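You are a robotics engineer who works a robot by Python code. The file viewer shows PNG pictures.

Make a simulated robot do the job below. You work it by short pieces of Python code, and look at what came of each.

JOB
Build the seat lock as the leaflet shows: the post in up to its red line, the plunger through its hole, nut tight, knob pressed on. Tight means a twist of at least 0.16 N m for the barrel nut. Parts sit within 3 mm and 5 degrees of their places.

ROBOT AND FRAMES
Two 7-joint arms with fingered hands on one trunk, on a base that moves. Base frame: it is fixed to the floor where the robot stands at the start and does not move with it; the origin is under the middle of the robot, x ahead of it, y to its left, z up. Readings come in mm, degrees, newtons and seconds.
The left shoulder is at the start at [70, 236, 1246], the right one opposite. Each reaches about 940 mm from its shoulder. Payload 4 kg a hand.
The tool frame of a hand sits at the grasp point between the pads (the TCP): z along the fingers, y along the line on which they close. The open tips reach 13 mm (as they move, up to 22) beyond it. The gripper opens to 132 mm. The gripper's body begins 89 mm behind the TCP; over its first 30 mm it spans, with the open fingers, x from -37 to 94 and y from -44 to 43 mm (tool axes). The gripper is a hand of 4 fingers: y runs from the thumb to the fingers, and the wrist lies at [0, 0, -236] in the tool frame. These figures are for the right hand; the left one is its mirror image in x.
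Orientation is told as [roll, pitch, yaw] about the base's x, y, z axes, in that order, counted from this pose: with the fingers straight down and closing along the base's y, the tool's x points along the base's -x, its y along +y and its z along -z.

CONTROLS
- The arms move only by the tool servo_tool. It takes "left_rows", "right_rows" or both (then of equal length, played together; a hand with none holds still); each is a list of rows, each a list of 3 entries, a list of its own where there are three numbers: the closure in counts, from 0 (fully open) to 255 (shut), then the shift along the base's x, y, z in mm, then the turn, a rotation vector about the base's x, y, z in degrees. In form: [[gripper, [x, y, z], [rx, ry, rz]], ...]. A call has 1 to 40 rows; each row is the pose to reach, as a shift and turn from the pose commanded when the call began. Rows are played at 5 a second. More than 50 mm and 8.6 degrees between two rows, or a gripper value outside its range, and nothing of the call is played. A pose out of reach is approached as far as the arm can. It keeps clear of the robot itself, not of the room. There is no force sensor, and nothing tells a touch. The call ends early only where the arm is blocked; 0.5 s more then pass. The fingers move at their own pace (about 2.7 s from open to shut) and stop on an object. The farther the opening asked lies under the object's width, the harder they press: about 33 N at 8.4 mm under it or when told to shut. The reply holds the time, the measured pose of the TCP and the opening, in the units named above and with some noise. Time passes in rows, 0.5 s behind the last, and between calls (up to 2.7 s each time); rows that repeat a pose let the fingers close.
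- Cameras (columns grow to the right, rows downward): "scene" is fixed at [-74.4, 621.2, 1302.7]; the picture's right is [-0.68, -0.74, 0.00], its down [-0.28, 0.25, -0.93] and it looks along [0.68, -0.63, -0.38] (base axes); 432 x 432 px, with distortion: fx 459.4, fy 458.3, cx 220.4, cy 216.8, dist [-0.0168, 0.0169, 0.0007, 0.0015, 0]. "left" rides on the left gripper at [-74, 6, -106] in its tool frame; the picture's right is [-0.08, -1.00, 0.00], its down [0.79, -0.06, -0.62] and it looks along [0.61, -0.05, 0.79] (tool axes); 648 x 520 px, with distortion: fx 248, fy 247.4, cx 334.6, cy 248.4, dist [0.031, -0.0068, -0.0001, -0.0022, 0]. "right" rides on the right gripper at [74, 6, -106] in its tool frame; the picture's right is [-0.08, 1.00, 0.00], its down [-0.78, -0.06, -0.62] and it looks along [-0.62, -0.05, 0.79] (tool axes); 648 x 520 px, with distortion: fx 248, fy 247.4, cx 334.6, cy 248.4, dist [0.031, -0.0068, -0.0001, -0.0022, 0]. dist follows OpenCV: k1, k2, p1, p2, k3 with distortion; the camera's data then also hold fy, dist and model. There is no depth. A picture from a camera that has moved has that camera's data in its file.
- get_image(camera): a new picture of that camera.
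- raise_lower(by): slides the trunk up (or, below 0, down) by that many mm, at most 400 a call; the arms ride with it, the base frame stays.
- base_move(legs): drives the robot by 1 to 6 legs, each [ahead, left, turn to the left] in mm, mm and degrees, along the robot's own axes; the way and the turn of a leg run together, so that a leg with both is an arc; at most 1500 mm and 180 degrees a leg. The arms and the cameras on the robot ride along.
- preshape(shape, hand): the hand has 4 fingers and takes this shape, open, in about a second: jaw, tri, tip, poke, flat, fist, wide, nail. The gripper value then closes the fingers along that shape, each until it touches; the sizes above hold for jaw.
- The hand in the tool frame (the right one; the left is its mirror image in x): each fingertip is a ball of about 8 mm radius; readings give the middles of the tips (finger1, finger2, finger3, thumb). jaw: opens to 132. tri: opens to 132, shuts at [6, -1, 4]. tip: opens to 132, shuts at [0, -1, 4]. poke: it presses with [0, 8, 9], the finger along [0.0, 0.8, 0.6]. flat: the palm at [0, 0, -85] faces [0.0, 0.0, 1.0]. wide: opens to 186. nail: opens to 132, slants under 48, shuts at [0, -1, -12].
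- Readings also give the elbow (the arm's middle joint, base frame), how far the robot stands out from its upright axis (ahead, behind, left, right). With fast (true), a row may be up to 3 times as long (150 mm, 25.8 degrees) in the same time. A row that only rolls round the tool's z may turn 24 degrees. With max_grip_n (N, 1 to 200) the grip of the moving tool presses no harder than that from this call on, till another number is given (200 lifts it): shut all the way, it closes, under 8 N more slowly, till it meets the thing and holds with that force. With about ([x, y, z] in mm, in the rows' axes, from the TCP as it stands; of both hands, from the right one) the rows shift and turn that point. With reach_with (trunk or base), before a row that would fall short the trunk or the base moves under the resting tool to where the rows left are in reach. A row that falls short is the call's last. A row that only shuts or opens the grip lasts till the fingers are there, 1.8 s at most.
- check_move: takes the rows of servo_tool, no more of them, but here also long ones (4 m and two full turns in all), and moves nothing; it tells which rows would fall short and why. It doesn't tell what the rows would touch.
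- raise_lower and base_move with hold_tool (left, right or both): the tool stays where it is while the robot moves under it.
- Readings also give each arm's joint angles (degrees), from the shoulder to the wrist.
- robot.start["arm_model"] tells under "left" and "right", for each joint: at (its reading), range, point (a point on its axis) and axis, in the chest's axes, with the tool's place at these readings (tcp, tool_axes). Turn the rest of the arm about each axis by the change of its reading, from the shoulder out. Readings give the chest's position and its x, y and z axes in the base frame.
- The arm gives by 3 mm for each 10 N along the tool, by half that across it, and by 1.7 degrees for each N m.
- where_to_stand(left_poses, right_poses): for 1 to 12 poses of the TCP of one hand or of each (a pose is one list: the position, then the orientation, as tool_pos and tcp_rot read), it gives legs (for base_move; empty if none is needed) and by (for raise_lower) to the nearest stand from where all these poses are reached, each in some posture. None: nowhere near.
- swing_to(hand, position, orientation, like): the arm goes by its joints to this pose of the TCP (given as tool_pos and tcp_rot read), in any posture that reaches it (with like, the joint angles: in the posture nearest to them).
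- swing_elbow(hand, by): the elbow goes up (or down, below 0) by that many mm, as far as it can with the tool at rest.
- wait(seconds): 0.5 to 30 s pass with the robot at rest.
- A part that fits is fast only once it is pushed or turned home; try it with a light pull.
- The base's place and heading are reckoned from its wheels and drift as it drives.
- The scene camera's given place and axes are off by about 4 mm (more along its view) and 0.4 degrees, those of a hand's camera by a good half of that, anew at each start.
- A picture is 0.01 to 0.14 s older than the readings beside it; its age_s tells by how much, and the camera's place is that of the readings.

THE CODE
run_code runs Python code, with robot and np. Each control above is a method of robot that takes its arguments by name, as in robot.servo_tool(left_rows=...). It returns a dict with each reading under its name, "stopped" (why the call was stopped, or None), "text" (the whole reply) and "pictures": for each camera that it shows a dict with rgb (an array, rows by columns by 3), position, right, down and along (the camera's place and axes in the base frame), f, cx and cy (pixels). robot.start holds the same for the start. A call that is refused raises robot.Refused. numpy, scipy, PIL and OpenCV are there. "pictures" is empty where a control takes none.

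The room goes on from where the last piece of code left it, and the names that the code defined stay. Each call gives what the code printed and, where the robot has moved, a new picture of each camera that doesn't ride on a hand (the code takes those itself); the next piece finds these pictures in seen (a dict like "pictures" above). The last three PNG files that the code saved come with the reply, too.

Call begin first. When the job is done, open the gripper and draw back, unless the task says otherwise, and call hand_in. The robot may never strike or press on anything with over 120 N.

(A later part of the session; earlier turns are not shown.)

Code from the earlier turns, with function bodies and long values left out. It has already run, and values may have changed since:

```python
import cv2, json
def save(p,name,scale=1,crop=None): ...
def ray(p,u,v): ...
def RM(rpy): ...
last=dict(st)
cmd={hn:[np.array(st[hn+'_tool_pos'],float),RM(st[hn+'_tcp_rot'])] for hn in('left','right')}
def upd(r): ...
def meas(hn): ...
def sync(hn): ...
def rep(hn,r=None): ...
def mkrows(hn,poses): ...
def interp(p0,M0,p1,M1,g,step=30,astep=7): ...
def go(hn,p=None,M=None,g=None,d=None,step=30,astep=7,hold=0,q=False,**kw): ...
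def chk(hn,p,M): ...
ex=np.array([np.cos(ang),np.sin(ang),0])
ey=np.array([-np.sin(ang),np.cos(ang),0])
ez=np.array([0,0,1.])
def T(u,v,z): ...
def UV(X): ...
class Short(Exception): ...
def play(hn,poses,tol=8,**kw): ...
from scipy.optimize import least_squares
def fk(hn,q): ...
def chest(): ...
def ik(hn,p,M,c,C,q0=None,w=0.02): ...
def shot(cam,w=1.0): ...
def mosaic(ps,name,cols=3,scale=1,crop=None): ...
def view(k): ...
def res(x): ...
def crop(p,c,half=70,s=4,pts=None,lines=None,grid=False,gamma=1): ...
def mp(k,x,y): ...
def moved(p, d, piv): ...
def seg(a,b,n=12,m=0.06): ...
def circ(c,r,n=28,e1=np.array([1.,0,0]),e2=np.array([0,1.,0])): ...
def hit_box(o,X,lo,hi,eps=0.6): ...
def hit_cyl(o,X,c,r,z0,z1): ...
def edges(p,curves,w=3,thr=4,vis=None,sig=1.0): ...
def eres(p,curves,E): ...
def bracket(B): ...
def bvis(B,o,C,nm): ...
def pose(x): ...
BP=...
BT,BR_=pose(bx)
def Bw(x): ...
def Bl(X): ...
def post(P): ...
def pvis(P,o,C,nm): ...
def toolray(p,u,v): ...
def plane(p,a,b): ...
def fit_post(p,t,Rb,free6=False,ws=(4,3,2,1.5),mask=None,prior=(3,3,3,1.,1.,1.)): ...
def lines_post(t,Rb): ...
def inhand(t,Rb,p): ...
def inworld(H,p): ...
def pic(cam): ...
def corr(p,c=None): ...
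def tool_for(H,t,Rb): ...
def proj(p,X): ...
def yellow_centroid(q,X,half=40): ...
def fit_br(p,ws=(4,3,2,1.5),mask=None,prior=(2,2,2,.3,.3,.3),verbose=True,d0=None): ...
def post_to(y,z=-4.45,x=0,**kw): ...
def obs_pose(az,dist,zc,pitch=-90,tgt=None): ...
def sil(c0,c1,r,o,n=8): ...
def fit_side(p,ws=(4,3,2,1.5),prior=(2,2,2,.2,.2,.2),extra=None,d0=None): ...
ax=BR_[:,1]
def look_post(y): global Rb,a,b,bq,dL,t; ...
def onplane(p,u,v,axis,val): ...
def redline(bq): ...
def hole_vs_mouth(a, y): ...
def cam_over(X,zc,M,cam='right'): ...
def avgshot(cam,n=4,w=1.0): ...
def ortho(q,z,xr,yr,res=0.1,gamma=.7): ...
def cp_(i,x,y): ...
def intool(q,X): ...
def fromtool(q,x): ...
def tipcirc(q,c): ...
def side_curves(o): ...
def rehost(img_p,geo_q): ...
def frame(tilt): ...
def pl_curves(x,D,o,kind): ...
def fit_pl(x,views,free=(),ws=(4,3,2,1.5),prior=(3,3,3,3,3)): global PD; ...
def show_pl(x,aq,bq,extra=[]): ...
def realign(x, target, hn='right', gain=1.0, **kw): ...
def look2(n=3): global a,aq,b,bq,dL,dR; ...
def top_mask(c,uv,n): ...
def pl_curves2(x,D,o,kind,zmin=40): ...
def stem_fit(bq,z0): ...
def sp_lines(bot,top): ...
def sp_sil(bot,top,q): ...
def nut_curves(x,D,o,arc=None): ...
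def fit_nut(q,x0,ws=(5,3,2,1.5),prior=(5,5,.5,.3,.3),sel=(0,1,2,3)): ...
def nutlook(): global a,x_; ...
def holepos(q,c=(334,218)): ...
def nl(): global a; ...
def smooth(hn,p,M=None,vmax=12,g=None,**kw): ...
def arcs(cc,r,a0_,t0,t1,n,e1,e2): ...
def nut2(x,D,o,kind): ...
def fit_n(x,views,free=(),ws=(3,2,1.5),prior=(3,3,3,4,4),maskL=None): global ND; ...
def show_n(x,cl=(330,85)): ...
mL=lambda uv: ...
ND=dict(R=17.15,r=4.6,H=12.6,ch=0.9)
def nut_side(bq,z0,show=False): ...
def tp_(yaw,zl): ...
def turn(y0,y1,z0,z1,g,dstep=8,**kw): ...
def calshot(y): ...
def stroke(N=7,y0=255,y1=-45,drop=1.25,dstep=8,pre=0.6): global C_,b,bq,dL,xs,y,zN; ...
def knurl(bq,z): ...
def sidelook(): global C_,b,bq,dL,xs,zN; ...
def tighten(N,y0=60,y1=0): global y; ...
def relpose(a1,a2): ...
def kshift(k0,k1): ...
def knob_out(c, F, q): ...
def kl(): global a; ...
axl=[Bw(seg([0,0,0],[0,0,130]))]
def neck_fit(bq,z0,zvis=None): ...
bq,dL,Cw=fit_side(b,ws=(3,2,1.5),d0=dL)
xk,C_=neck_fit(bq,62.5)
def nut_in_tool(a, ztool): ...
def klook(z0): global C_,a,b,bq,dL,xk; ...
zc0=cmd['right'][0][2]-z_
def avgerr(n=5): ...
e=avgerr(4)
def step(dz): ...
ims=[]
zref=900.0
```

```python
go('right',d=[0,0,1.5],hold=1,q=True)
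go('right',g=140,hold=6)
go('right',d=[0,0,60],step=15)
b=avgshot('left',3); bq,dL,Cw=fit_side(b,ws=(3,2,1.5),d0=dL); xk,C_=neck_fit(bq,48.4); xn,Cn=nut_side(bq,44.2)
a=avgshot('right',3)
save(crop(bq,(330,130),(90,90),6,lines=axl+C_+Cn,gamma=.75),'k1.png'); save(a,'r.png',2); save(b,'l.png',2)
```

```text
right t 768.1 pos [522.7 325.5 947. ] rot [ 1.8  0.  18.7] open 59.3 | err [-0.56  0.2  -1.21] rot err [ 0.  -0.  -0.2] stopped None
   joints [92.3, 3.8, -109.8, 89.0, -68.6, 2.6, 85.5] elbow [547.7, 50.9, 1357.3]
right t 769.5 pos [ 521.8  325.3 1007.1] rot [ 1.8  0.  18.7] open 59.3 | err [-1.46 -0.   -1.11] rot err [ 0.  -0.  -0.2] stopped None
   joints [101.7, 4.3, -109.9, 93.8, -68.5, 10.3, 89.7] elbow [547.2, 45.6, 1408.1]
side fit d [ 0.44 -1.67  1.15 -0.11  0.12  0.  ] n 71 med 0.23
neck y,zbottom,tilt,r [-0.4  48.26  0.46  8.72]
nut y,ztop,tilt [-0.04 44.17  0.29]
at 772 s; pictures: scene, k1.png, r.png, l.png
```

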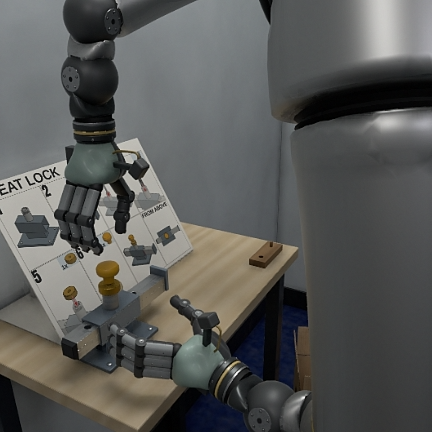

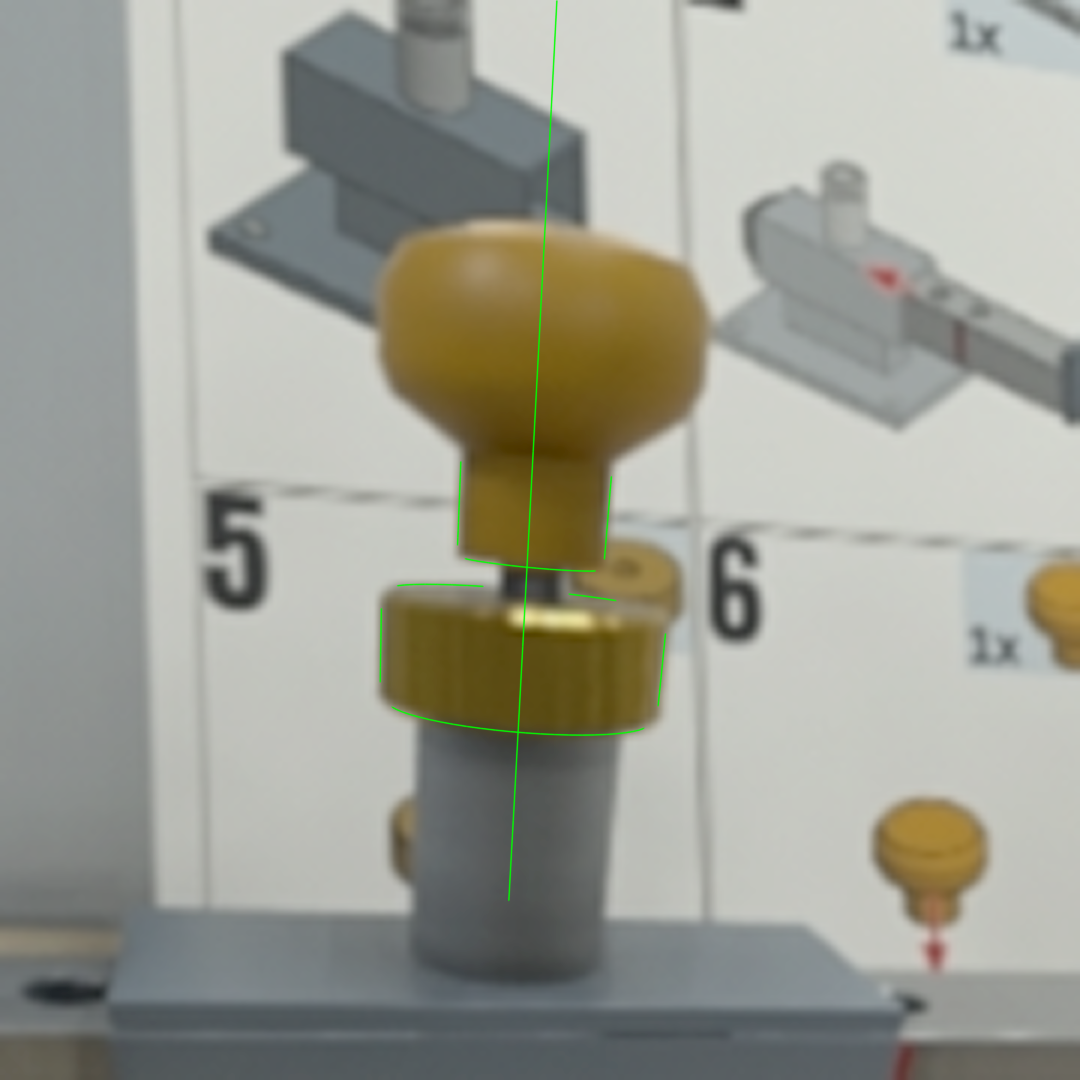

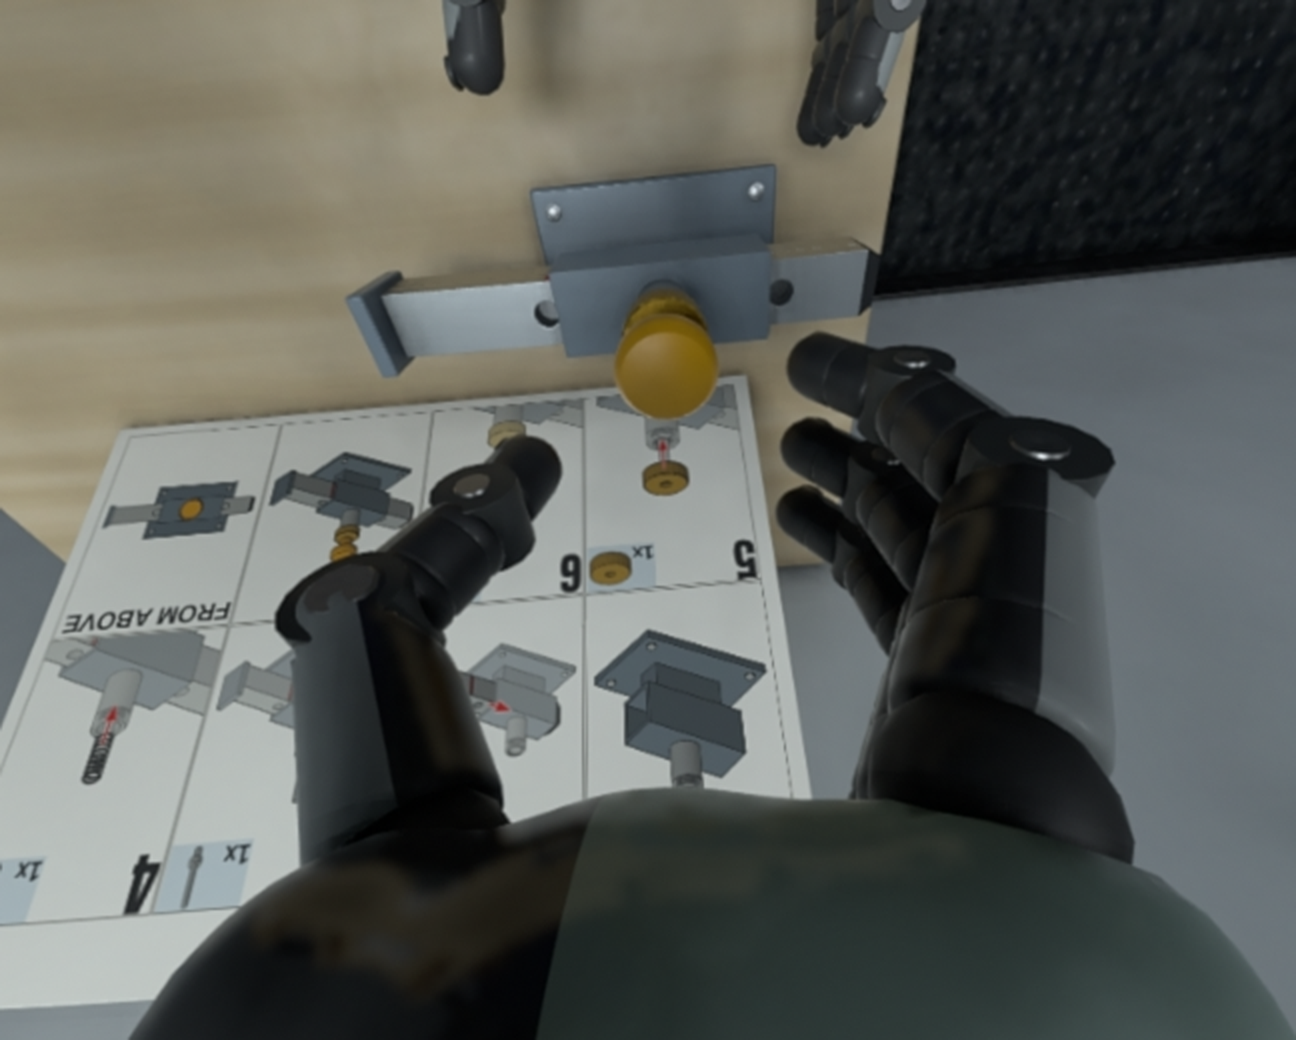

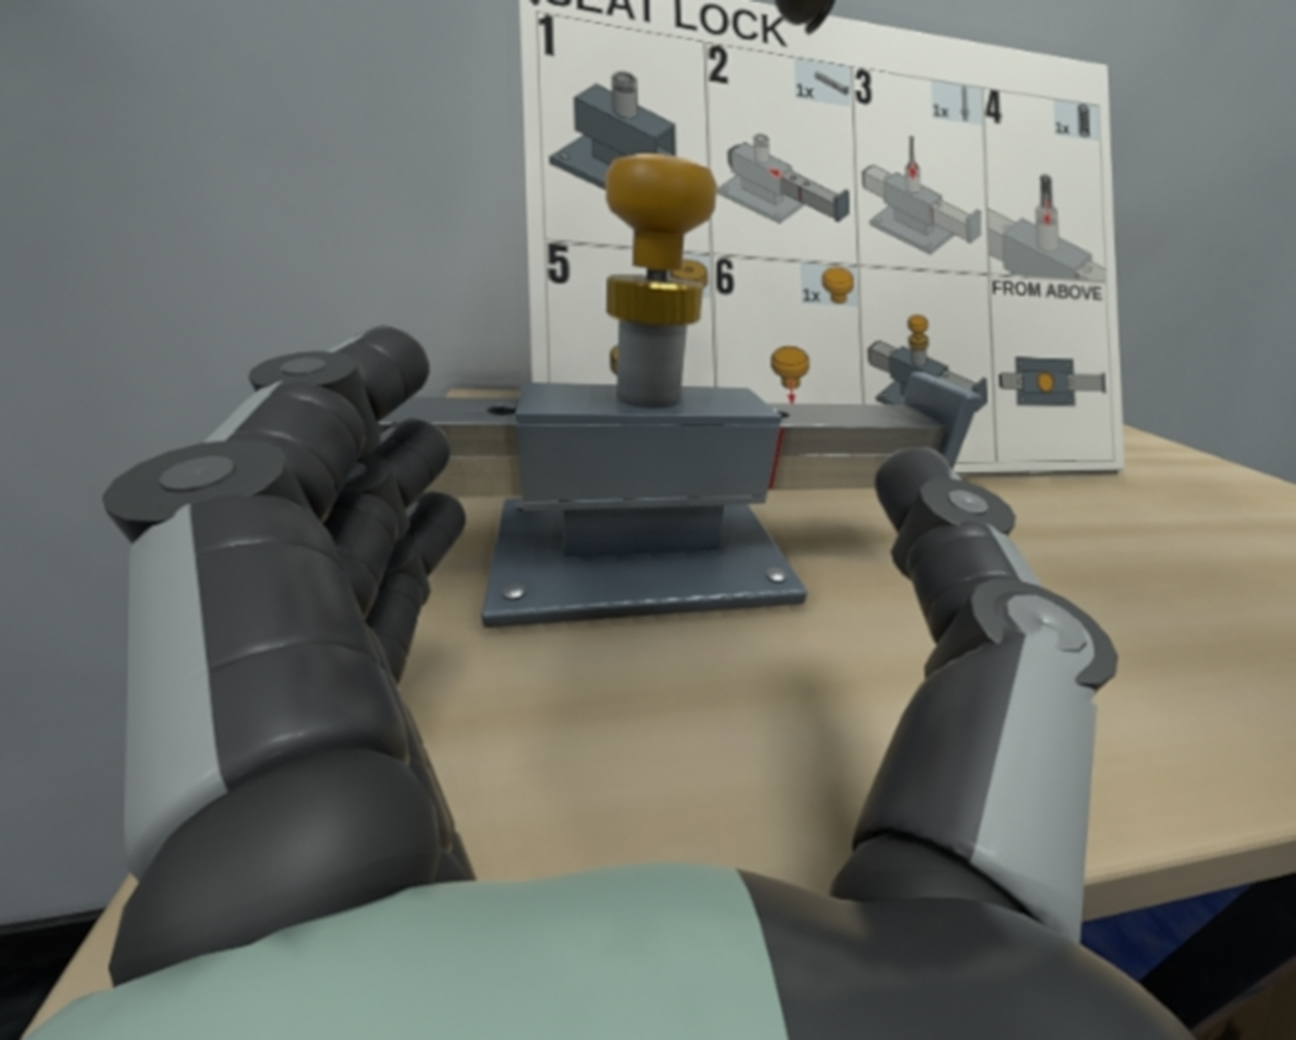

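```python
go('right',g=255,hold=8,max_grip_n=30)
M=RM([0,0,18.9])
print(cmd['right'][0], Bl(cmd['right'][0]), last['right_fingertips'])
pk=np.array([523.3,325.3,948.2])+cmd['right'][1]@np.array([0.7,2.8,0])
print('axis guess',pk,Bl(pk))
pk[2]=BT[2]+90.5+1.3+6
go('right',p=pk,M=M,step=12,hold=2)
a=avgshot('right',3); b=avgshot('left',3,0); bq,dL,Cw=fit_side(b,ws=(3,2,1.5),d0=dL)
save(np.hstack([crop(bq,(330,85),(70,70),5,lines=axl,gamma=.7),crop(a,(336,230),(70,70),5,gamma=.7,grid=True)]),'k1.png')
print(last['right_fingertips'])
```

```text
right t 776.0 pos [ 521.6  325.2 1007. ] rot [ 1.8  0.  18.7] open 0.0 | err [-1.66 -0.1  -1.21] rot err [ 0.  -0.  -0.2] stopped None
   joints [101.6, 4.3, -109.9, 93.8, -68.5, 10.2, 89.7] elbow [547.2, 45.6, 1408.1]
[ 523.26  325.3  1008.21] [  1.97  -1.5  132.63] [[23.6, -6.4, 1.0], [-0.2, 10.7, 8.3], [-22.6, -5.8, 1.2], [-0.3, 2.1, -1.0]]
axis guess [521.73 327.72 948.29] [ 1.31  1.28 72.71]
right t 777.5 pos [521.3 329.2 973.5] rot [ 0.1  0.  18.7] open 0.0 | err [-0.43  1.48  0.12] rot err [ 0.09  0.03 -0.2 ] stopped None
   joints [98.3, 1.5, -112.2, 90.4, -67.8, 8.0, 89.1] elbow [543.1, 63.3, 1388.6]
side fit d [ 0.31 -1.67  1.22 -0.11  0.15  0.  ] n 73 med 0.22
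[[23.3, -6.5, 0.9], [-0.2, 10.7, 8.3], [-22.6, -5.6, 0.0], [0.1, 2.4, -0.5]]
at 779 s; pictures: scene, k1.png
```

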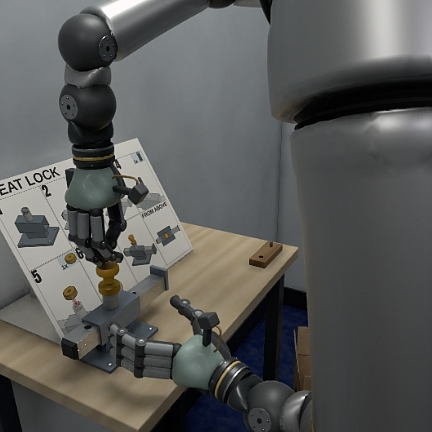

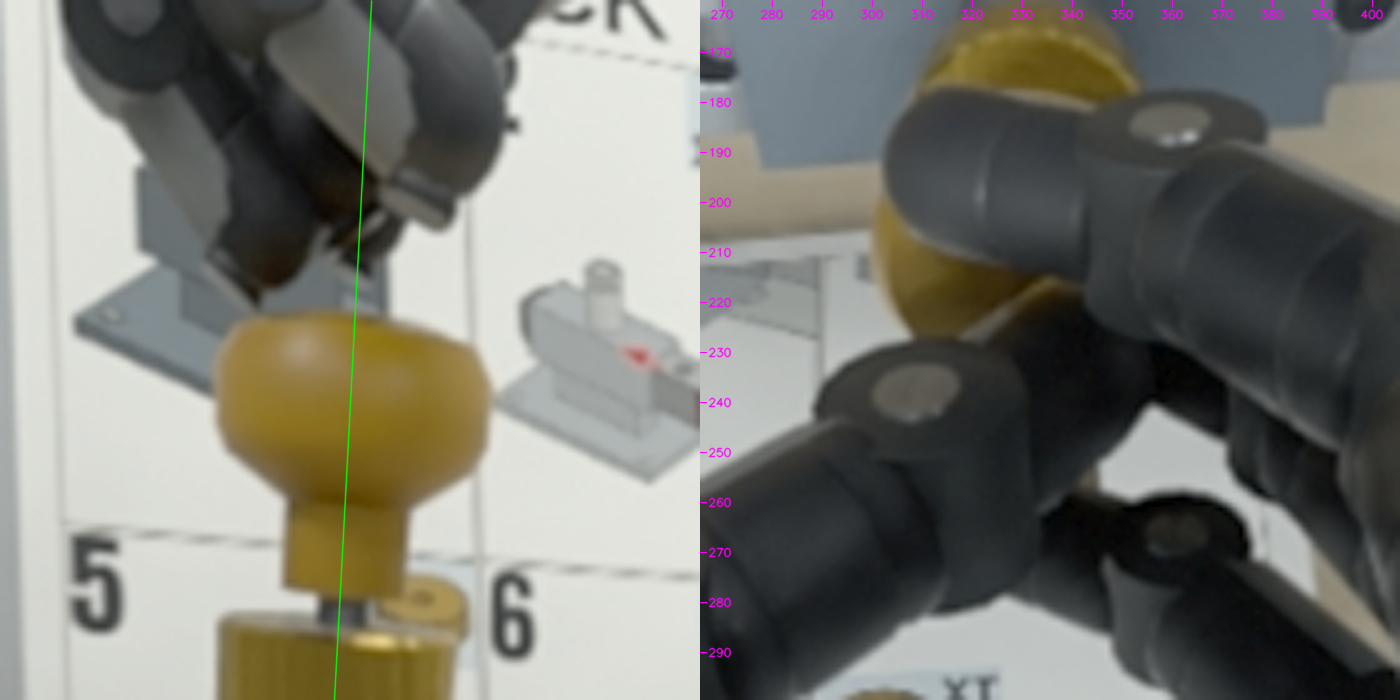

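```python
go('right',d=[0,0,12],q=True)
go('right',g=190,hold=5,q=True)
go('right',g=250,hold=6,max_grip_n=200)
print(last['right_fingertips'])
go('right',d=np.array([0,0,-14])-1.5*ax,step=6,hold=2)
a=avgshot('right',3); b=avgshot('left',3,0); bq,dL,Cw=fit_side(b,ws=(3,2,1.5),d0=dL)
save(np.hstack([crop(bq,(330,85),(70,70),5,lines=axl,gamma=.7),crop(a,(336,230),(70,70),5,gamma=.7,grid=True)]),'k1.png')
print(last['right_fingertips'])
```

```text
right t 786.1 pos [519.9 329.5 984.2] rot [ 0.1  0.  18.7] open 2.1 | err [-1.83  1.78 -1.18] rot err [ 0.09  0.03 -0.2 ] stopped None
   joints [99.4, 1.7, -111.2, 91.0, -68.8, 8.9, 89.4] elbow [542.6, 60.1, 1395.7]
[[23.3, 8.9, 5.0], [0.1, 8.6, 5.3], [-22.8, 9.3, 5.2], [-0.6, -11.0, 3.1]]
right t 787.2 pos [521.5 324.7 969.7] rot [ 0.1  0.  18.7] open 2.1 | err [-0.72 -1.6  -1.68] rot err [ 0.09  0.03 -0.2 ] stopped None
   joints [98.6, 1.6, -113.2, 90.8, -66.8, 8.2, 89.4] elbow [542.7, 61.4, 1389.8]
side fit d [ 0.3  -1.74  1.25 -0.08  0.12  0.  ] n 70 med 0.23
[[23.3, 8.9, 5.0], [0.1, 8.6, 5.3], [-22.8, 9.3, 5.2], [-0.6, -11.0, 3.1]]
at 788 s; pictures: scene, k1.png
```

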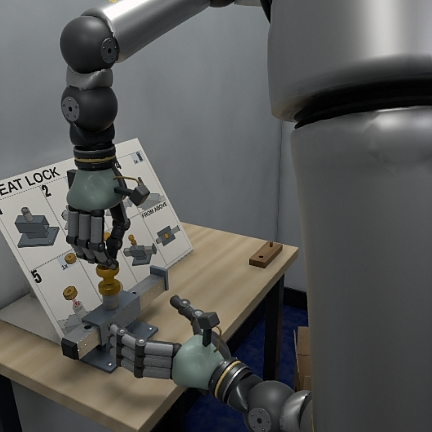

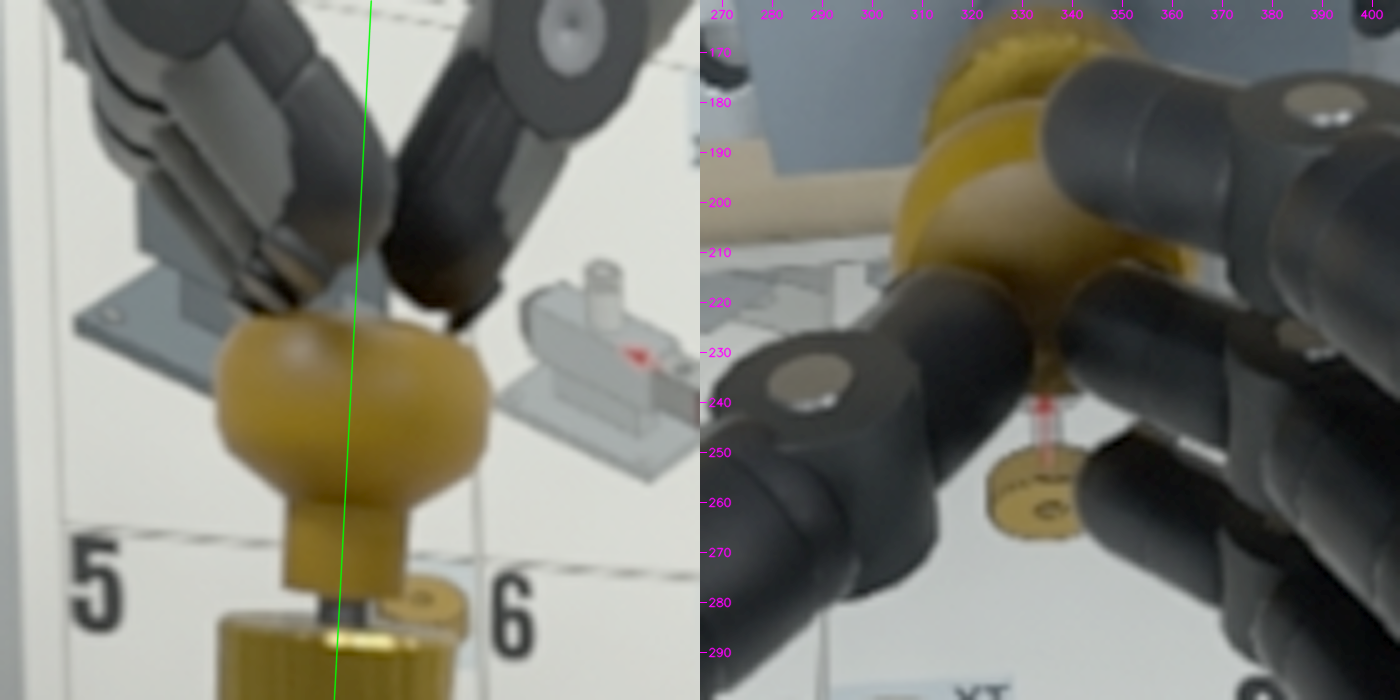

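```python
ims=[]
def press(dz):
    go('right',d=[0,0,-dz],step=2,hold=2,q=True,tol=25)
    b=avgshot('left',3,0); global dL,xk
    bq,dL,Cw=fit_side(b,ws=(3,2,1.5),d0=dL); xk,C_=neck_fit(bq,xk[1])
    e=meas('right')[0]-cmd['right'][0]
    print(' >> err',e,'force ~%.0f N'%((e[2]+1.3)/.3),'tips',last['right_fingertips'],last['right_tcp_rot'])
    ims.append(crop(bq,(330,90),(45,65),5,lines=axl+C_,gamma=.7))
    return (e[2]+1.3)/.3
for i in range(3):
    F=press(4)
    if abs(xk[2])>2.5 or F>40: break
save(np.hstack(ims),'k1.png')
```

```text
side fit d [ 0.47 -1.77  1.12 -0.09  0.15  0.  ] n 70 med 0.25
neck y,zbottom,tilt,r [-0.39 48.31  0.66  8.69]
 >> err [-1.02  2.4   1.62] force ~10 N tips [[23.3, 8.9, 5.0], [0.1, 8.6, 5.3], [-22.8, 9.3, 5.2], [-0.6, -11.0, 3.1]] [0.1, -0.1, 18.7]
side fit d [ 0.44 -2.3   1.4  -0.11  0.15  0.01] n 70 med 0.2
neck y,zbottom,tilt,r [ 0.05 48.32 -0.43  8.71]
 >> err [0.08 0.8  6.92] force ~27 N tips [[23.3, 8.9, 5.0], [-0.2, 8.3, 4.8], [-22.8, 9.3, 5.2], [0.3, -10.7, 4.0]] [0.0, -0.2, 18.6]
side fit d [ 0.84 -1.68  1.33 -0.09  0.12  0.  ] n 70 med 0.22
neck y,zbottom,tilt,r [-0.12 48.3  -0.33  8.71]
 >> err [ 0.08  0.3  10.92] force ~41 N tips [[23.3, 8.9, 5.0], [0.0, 9.0, 5.2], [-22.8, 9.3, 5.2], [0.3, -10.7, 4.0]] [0.1, -0.2, 18.6]
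at 791 s; pictures: scene, k1.png
```

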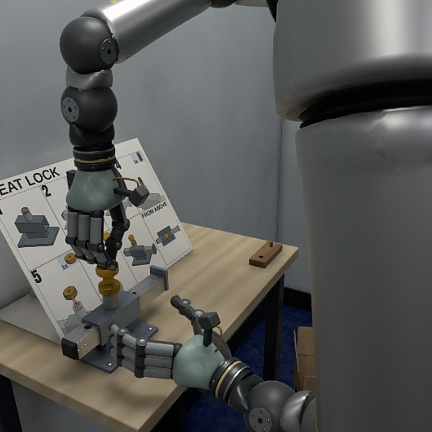

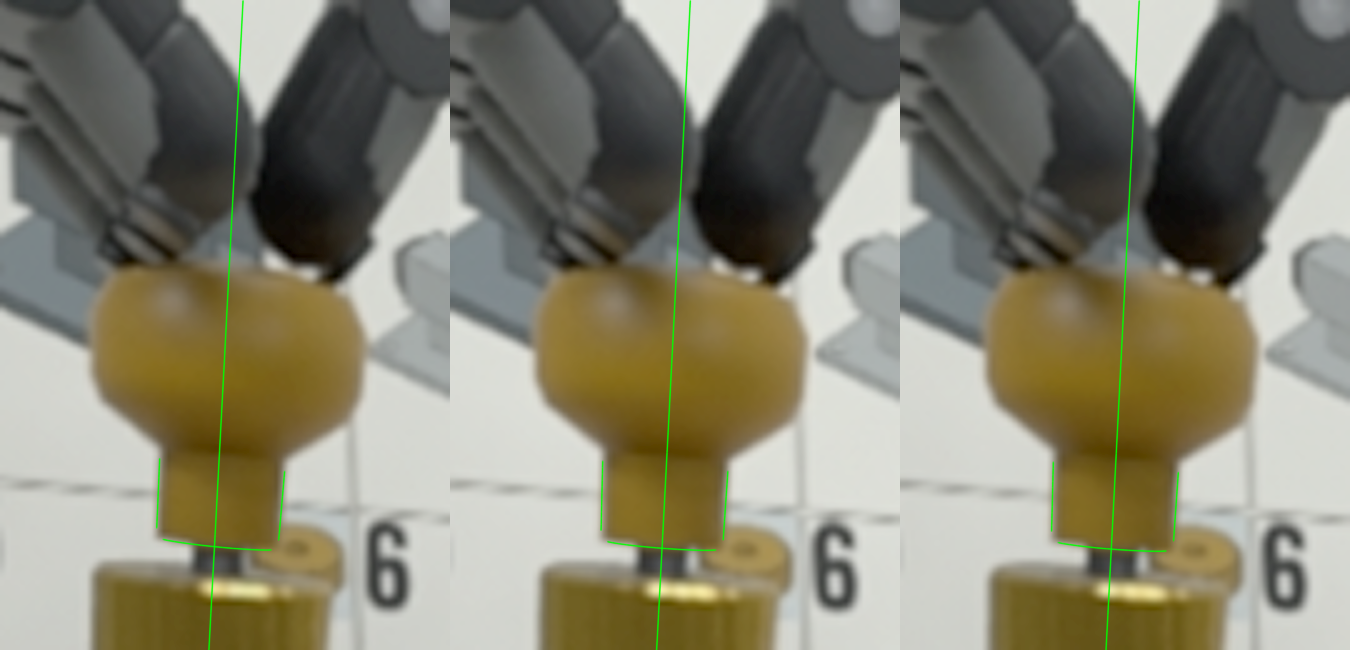

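```python
go('right',d=[0,0,14],step=4,q=True,tol=25)
go('right',d=[0,0,50],step=15)
go('right',g=0,hold=8)
print(UV(cmd['right'][0]))
# where is the finished picture on the leaflet?
b=avgshot('left',3); bq,dL,Cw=fit_side(b,ws=(3,2,1.5),d0=dL); xk,C_=neck_fit(bq,48.3)
save(crop(bq,(460,175),(45,40),10,gamma=.8),'k1.png')
```

```text
right t 793.5 pos [ 520.   326.6 1022.4] rot [ 0.1 -0.1 18.8] open 1.5 | err [-2.22  0.3  -0.98] rot err [ 0.13 -0.06 -0.1 ] stopped None
   joints [103.0, 3.0, -108.9, 93.0, -71.0, 11.8, 90.1] elbow [540.6, 51.0, 1417.6]
right t 797.4 pos [ 521.   325.8 1022.1] rot [ 0.1  0.  18.8] open 132.0 | err [-1.22 -0.5  -1.28] rot err [ 0.09  0.03 -0.1 ] stopped None
   joints [102.9, 2.9, -108.9, 93.0, -71.0, 11.8, 90.1] elbow [540.6, 51.0, 1417.6]
[ 598.26  145.83 1023.38]
side fit d [ 0.78 -1.5   1.23 -0.06  0.17 -0.  ] n 71 med 0.22
neck y,zbottom,tilt,r [-0.27 48.29  0.59  8.73]
at 798 s; pictures: scene, k1.png
```

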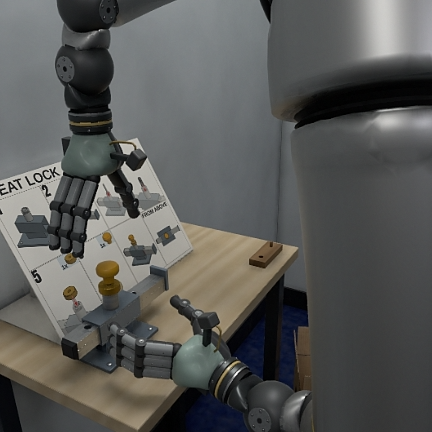

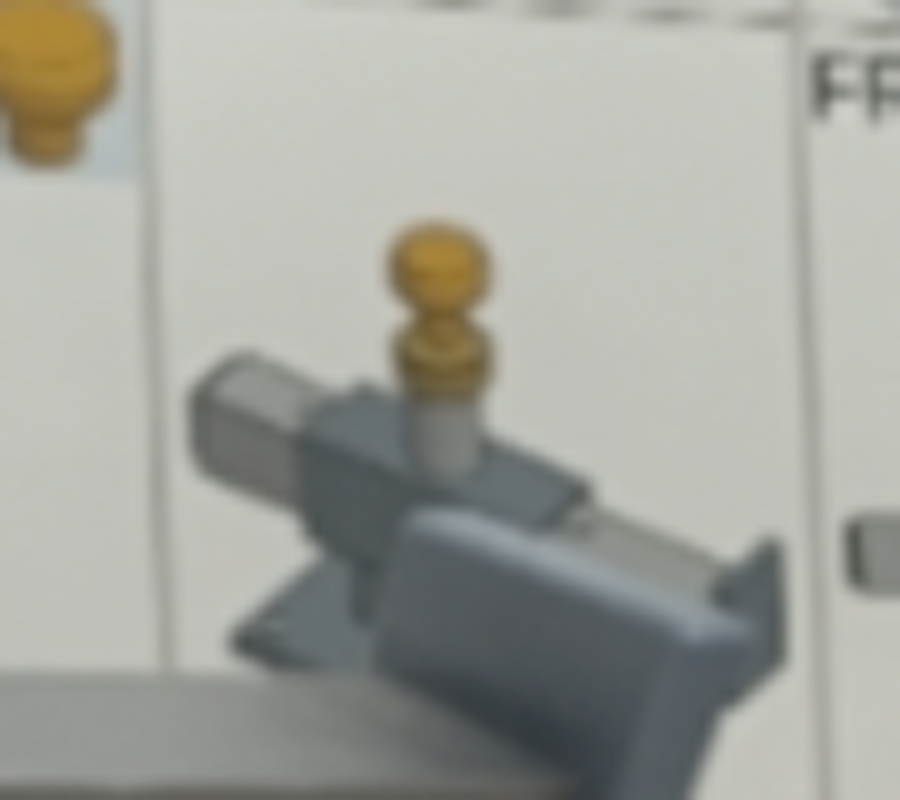

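```python
nL=ex-0.606*ez; P0=T(672.8,0,810)
def onleaf(p,u,v):
    o,d=ray(p,u,v); return o+d*((P0-o)@nL)/(d@nL)
Pf=onleaf(bq,459,170); print(UV(Pf))
uv=UV(Pf)
go('right',p=T(598,uv[1],1023),step=25)
go('right',p=T(615,uv[1],940),step=20,hold=2)
a=avgshot('right',6)
save(a,'r.png',2)
upL=(0.606*ex+ez)/np.hypot(.606,1)
def rect(p,C,half=(60,60),s=8):
    xs=np.arange(-half[0],half[0],1/s); ys=np.arange(half[1],-half[1],-1/s)
    X,Y=np.meshgrid(xs,ys); W=C+X.reshape(-1,1)*(-ey)+Y.reshape(-1,1)*upL
    q=proj(p,W).reshape(*X.shape,2).astype(np.float32)
    return cv2.remap(p['rgb'],q[...,0],q[...,1],cv2.INTER_CUBIC)
save(rect(a,Pf-15*upL),'k1.png')
```

```text
[716.92 -57.26 882.81]
right t 801.3 pos [ 584.2  133.3 1023.5] rot [ 0.1  0.  18.8] open 132.0 | err [-1.54 -0.1   0.5 ] rot err [ 0.09  0.03 -0.1 ] stopped None
   joints [106.7, 34.0, -115.3, 112.6, -70.2, 6.7, 76.9] elbow [558.7, -136.8, 1428.4]
right t 802.9 pos [601.4 137.1 937.5] rot [ 0.   0.2 18.7] open 132.0 | err [-0.48 -1.64 -2.5 ] rot err [-0.06  0.19 -0.2 ] stopped None
   joints [97.7, 30.5, -119.9, 103.4, -63.3, 0.8, 71.5] elbow [563.4, -112.0, 1382.6]
at 804 s; pictures: scene, r.png, k1.png
```

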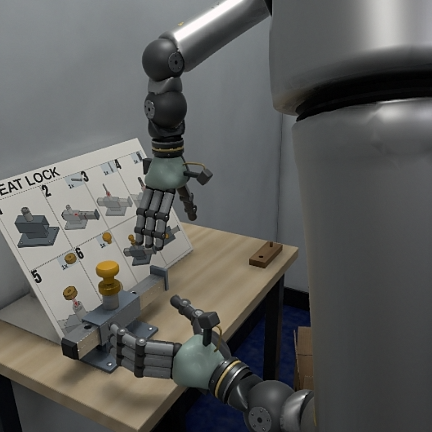

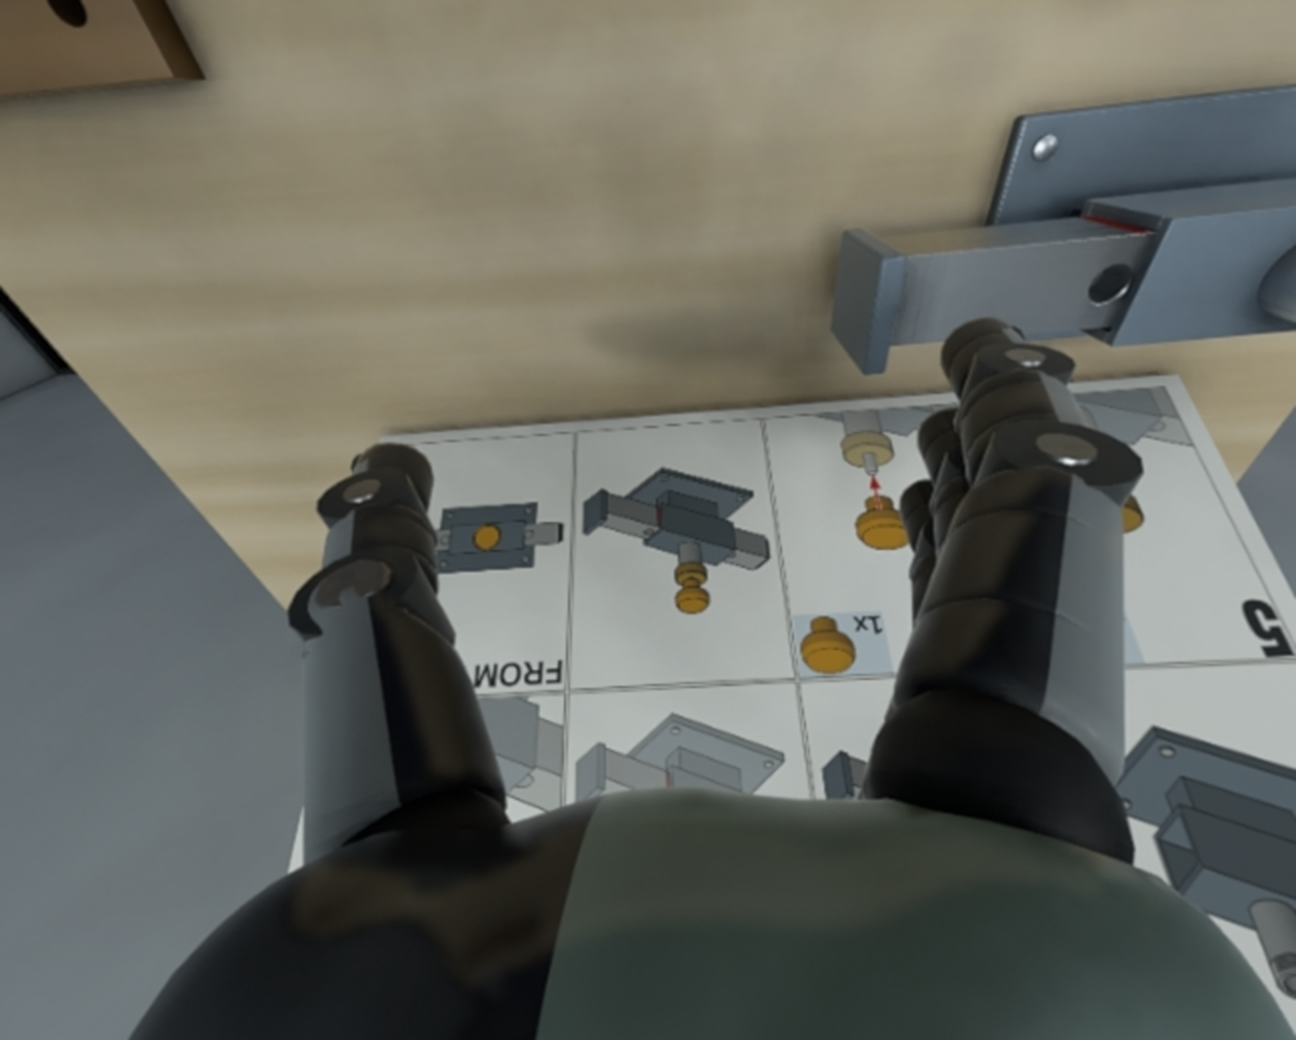

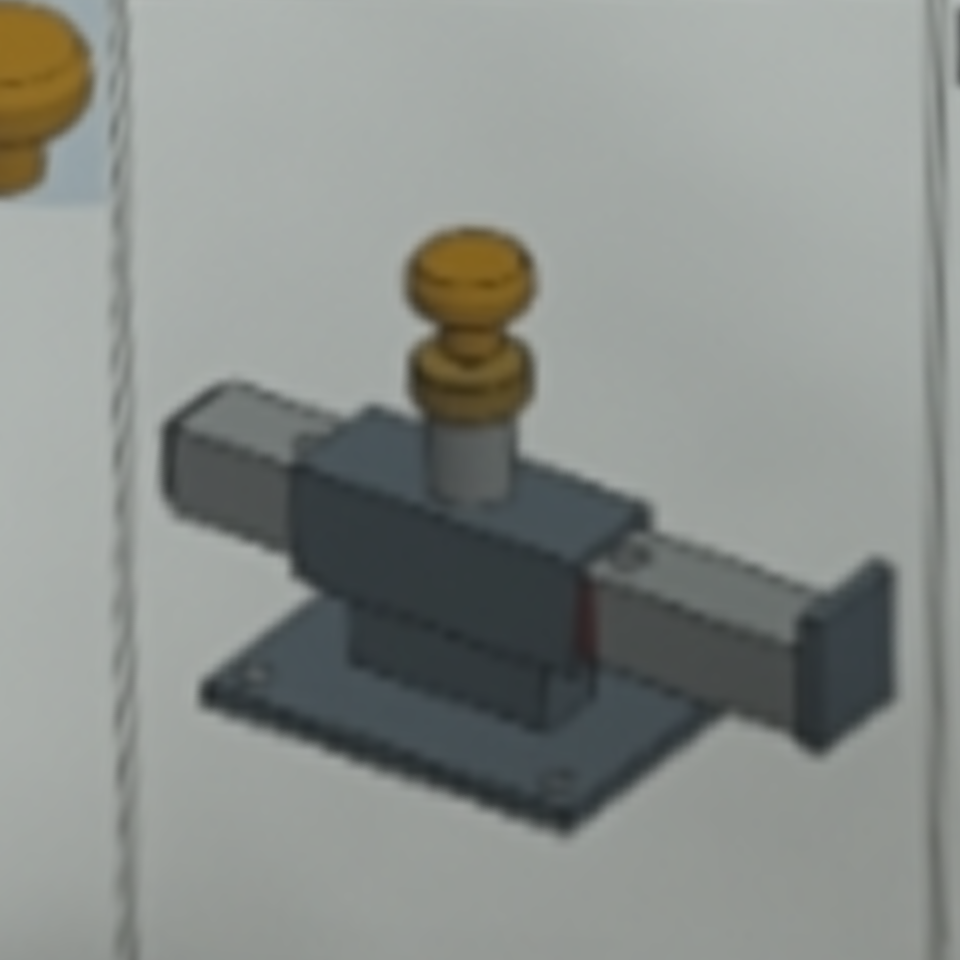

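```python
print(ND)
# knob profile from the left camera
pts=[(541,219),(400,238),(378,320),(400,400),(460,450),(458,552),(604,570),(611,462),(690,405),(709,335),(690,268)]
for x,y in pts:
    u=330-90+x/6-.5; v=130-90+y/6-.5
    print(onplane(bq,u,v,0,0.0))
R=rect(a,Pf-3*upL,(18,28),20)
R=(255*(R/255.)**.7).astype(np.uint8).copy()
for y in range(0,R.shape[0],50): cv2.line(R,(0,y),(10,y),(255,0,255),1); cv2.putText(R,str(y),(12,y+4),0,.4,(255,0,255),1)
for x in range(0,R.shape[1],50): cv2.line(R,(x,0),(x,10),(255,0,255),1); cv2.putText(R,str(x),(x-10,22),0,.4,(255,0,255),1)
save(R,'k1.png')
```

```text
{'R': 17.15, 'r': 4.6, 'H': 12.6, 'ch': 0.9}
[ 0.    0.52 81.63]
[ 0.   15.62 78.46]
[ 0.   17.89 70.91]
[ 0.   15.39 63.64]
[ 0.    8.49 59.31]
[ 0.    8.35 48.85]
[ 0.   -9.35 48.09]
[ 0.   -9.2  59.47]
[  0.   -18.02  65.89]
[  0.   -19.45  72.84]
[  0.   -16.5   78.86]
at 804 s; pictures: k1.png
```

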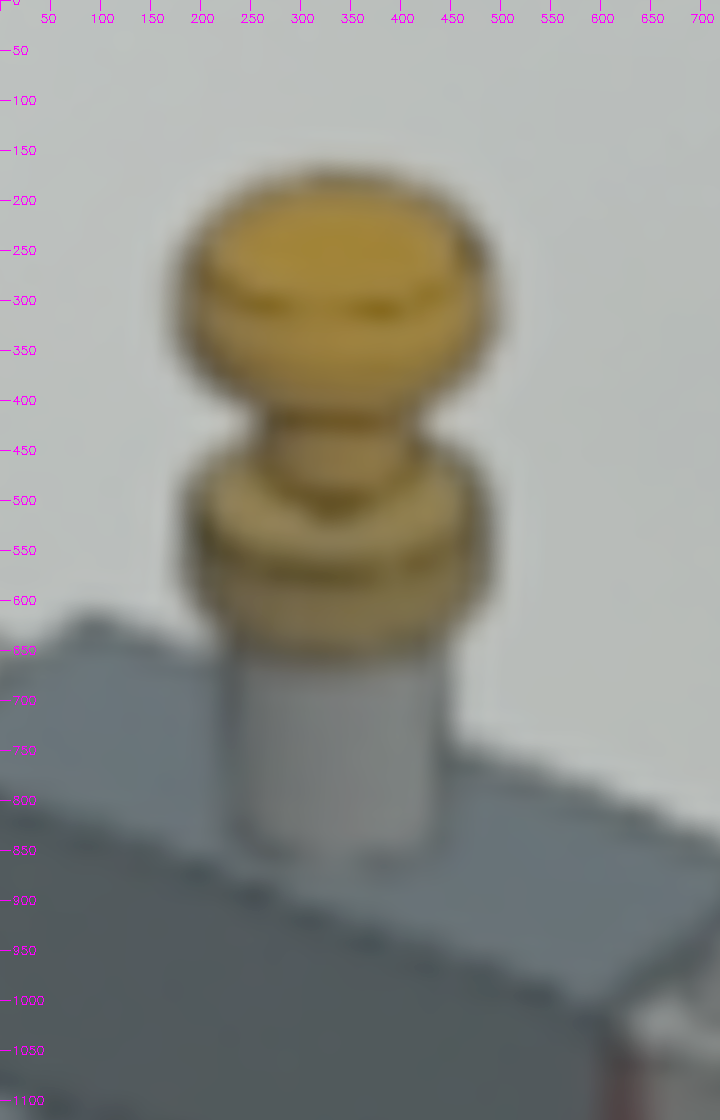

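```python
print(BP)
el=np.radians(29); s=8.45; x0=335
# barrel base centre
yb=858-BP['ro']*s*np.sin(el)
def ring(r,z,a0=0,a1=360):
    t=np.radians(np.linspace(a0,a1,60)); return np.c_[x0+r*s*np.cos(t), yb-z*s*np.cos(el)+r*s*np.sin(el)*np.sin(t)]
R2=R.copy()
for c in [ring(BP['ro'],0,0,180),ring(17.0,31.8,0,180),ring(16.8,44.0),ring(4.6,44.2,20,160),ring(8.7,48.3,0,180),ring(16,78.3),ring(18,69,0,180)]:
    cv2.polylines(R2,[np.round(c*16).astype(np.int32)],False,(0,255,0),1,cv2.LINE_AA,4)
save(np.hstack([R,R2]),'k1.png')
```

```text
{'pu': np.float64(44.090808756720435), 'pv': np.float64(63.63760769215867), 'pz': np.float64(-65.71489710222748), 'sw': np.float64(19.58983250780711), 'sh': np.float64(38.20226941640895), 'sl': np.float64(49.89258577589884), 'wall': np.float64(4.125998947470942), 'ro': np.float64(12.293304640222017), 'ri': np.float64(8.782997388158872), 'bh': np.float64(39.490729995728316)}
at 804 s; pictures: k1.png
```

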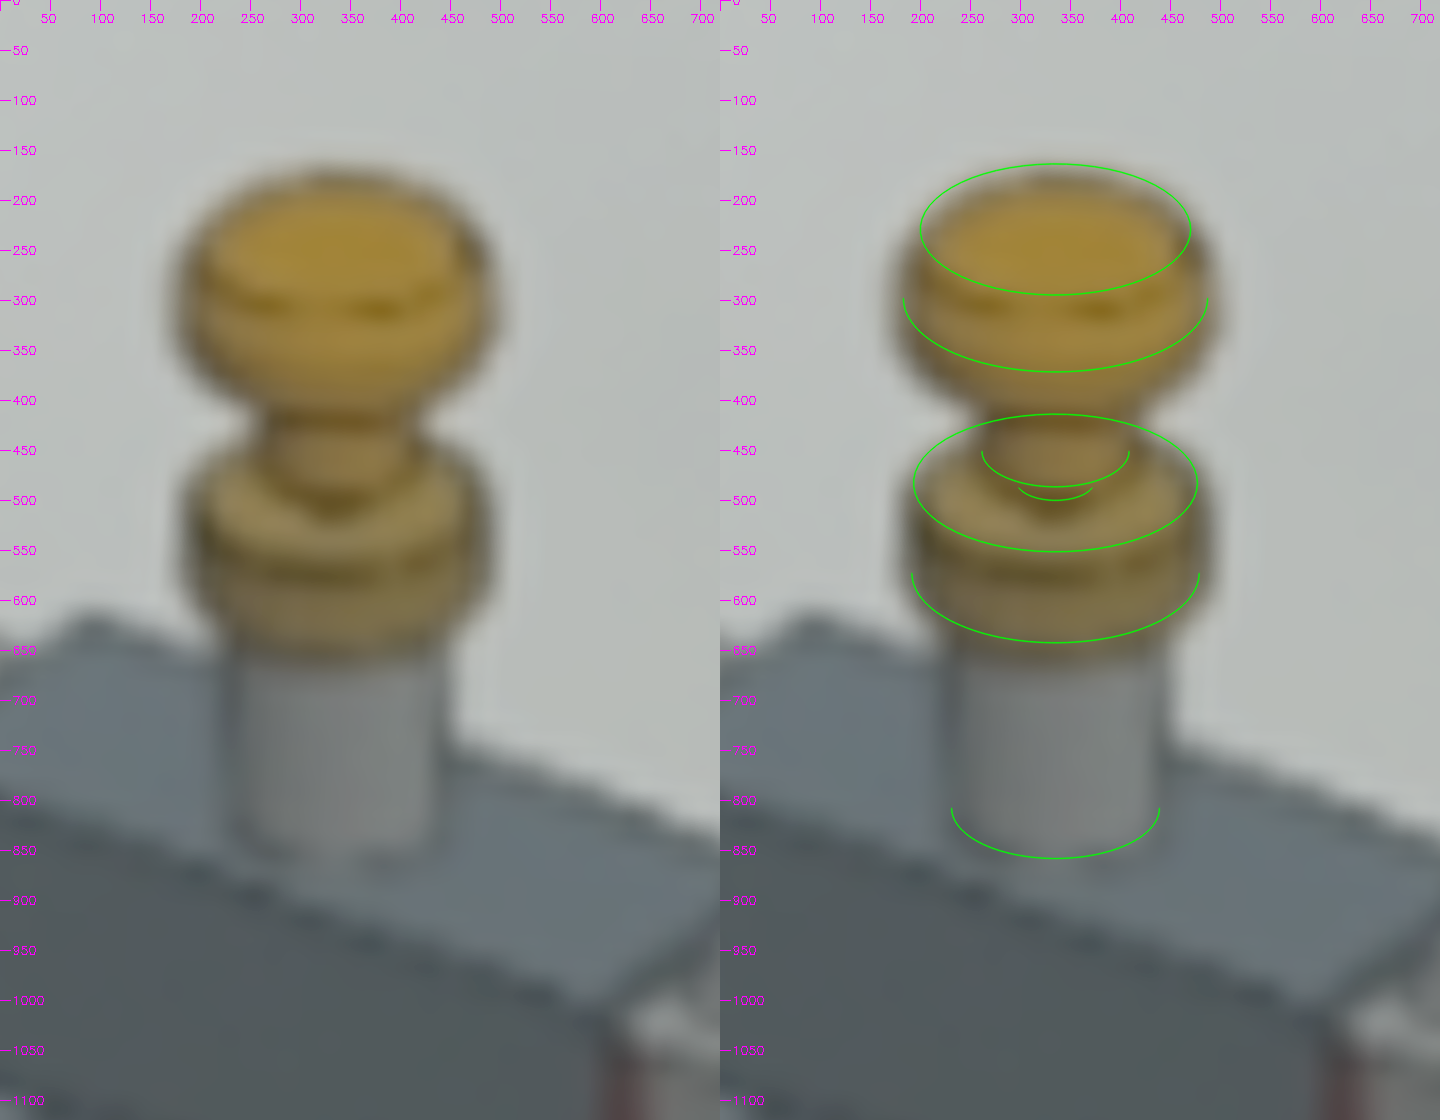

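```python
S=12
RR=rect(a,Pf-15*upL,(55,50),S)
G=cv2.GaussianBlur(cv2.cvtColor(RR,cv2.COLOR_RGB2GRAY).astype(np.float32),(0,0),1)
def topx(x,y): return np.array([(x/8-60+55)*S,(y/8-60+50)*S])
pu,pv,pz,sw,sl=[BP[k] for k in('pu','pv','pz','sw','sl')]; sh=39.2
obs=[([-pu,pv,pz],(203,688)),([-pu,-pv,pz],(567,818)),([sw,sl,0],(373,408)),([-sw,sl,0],(297,467)),([-sw,-sl,0],(580,565)),([sw,-sl,0],(648,504)),([-sw,sl,-sh],(297,574)),([-sw,-sl,-sh],(578,675))]
def cam(x,X):
    az,el,k,s,x0,y0,rot,asp=x
    az=np.radians(az); el=np.radians(el)
    f=np.array([np.cos(az)*np.cos(el),np.sin(az)*np.cos(el),-np.sin(el)]); r=np.array([np.sin(az),-np.cos(az),0]); d=np.cross(f,r)
    X=np.atleast_2d(X)-np.array([0,-15,0]); w=1+k*1e-3*(X@f)
    u=s*(X@r)/w; v=s*asp*(X@d)/w
    return np.c_[x0+u+np.radians(rot)*v,y0+v-np.radians(rot)*u]
Xo=np.array([o[0] for o in obs],float); Po=np.array([topx(*o[1]) for o in obs])
x=np.array([35,28,1,5.2,730,600,0,1.])
so=least_squares(lambda x:np.r_[(cam(x,Xo)-Po).ravel()/3,x[6]/1,(x[7]-1)/.02,(x[2]-1)/1.5],x); x=so.x; print(x,np.abs(so.fun).round(1))
def circ(r,z,a0=0,a1=360):
    t=np.radians(np.linspace(a0,a1,60)+x[0]+180); return np.c_[r*np.cos(t),r*np.sin(t),np.full(60,z)]
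cur=[Xo[[2,3,4,5,2]],Xo[[3,6,7,4]],np.array([[-20,pv,pz],[-pu,pv,pz],[-pu,-pv,pz],[30,-pv,pz]]),circ(12.3,0,-90,90),circ(17,31.8,-90,90),circ(16.8,44),circ(8.7,48.3,-90,90),circ(16,78.3)]
R2=(255*(RR/255.)**.7).astype(np.uint8).copy()
for c in cur: cv2.polylines(R2,[np.round(cam(x,c)*16).astype(np.int32)],False,(0,255,0),1,cv2.LINE_AA,4)
save(R2,'k1.png')
```

```text
[ 33.8   30.32   0.18   5.14 713.48 629.19  -0.33   1.03] [2.9 2.5 0.8 2.4 1.5 0.8 1.3 1.9 1.2 0.8 2.2 0.9 1.2 3.7 0.6 3.7 0.3 1.3 0.5]
at 804 s; pictures: k1.png
```

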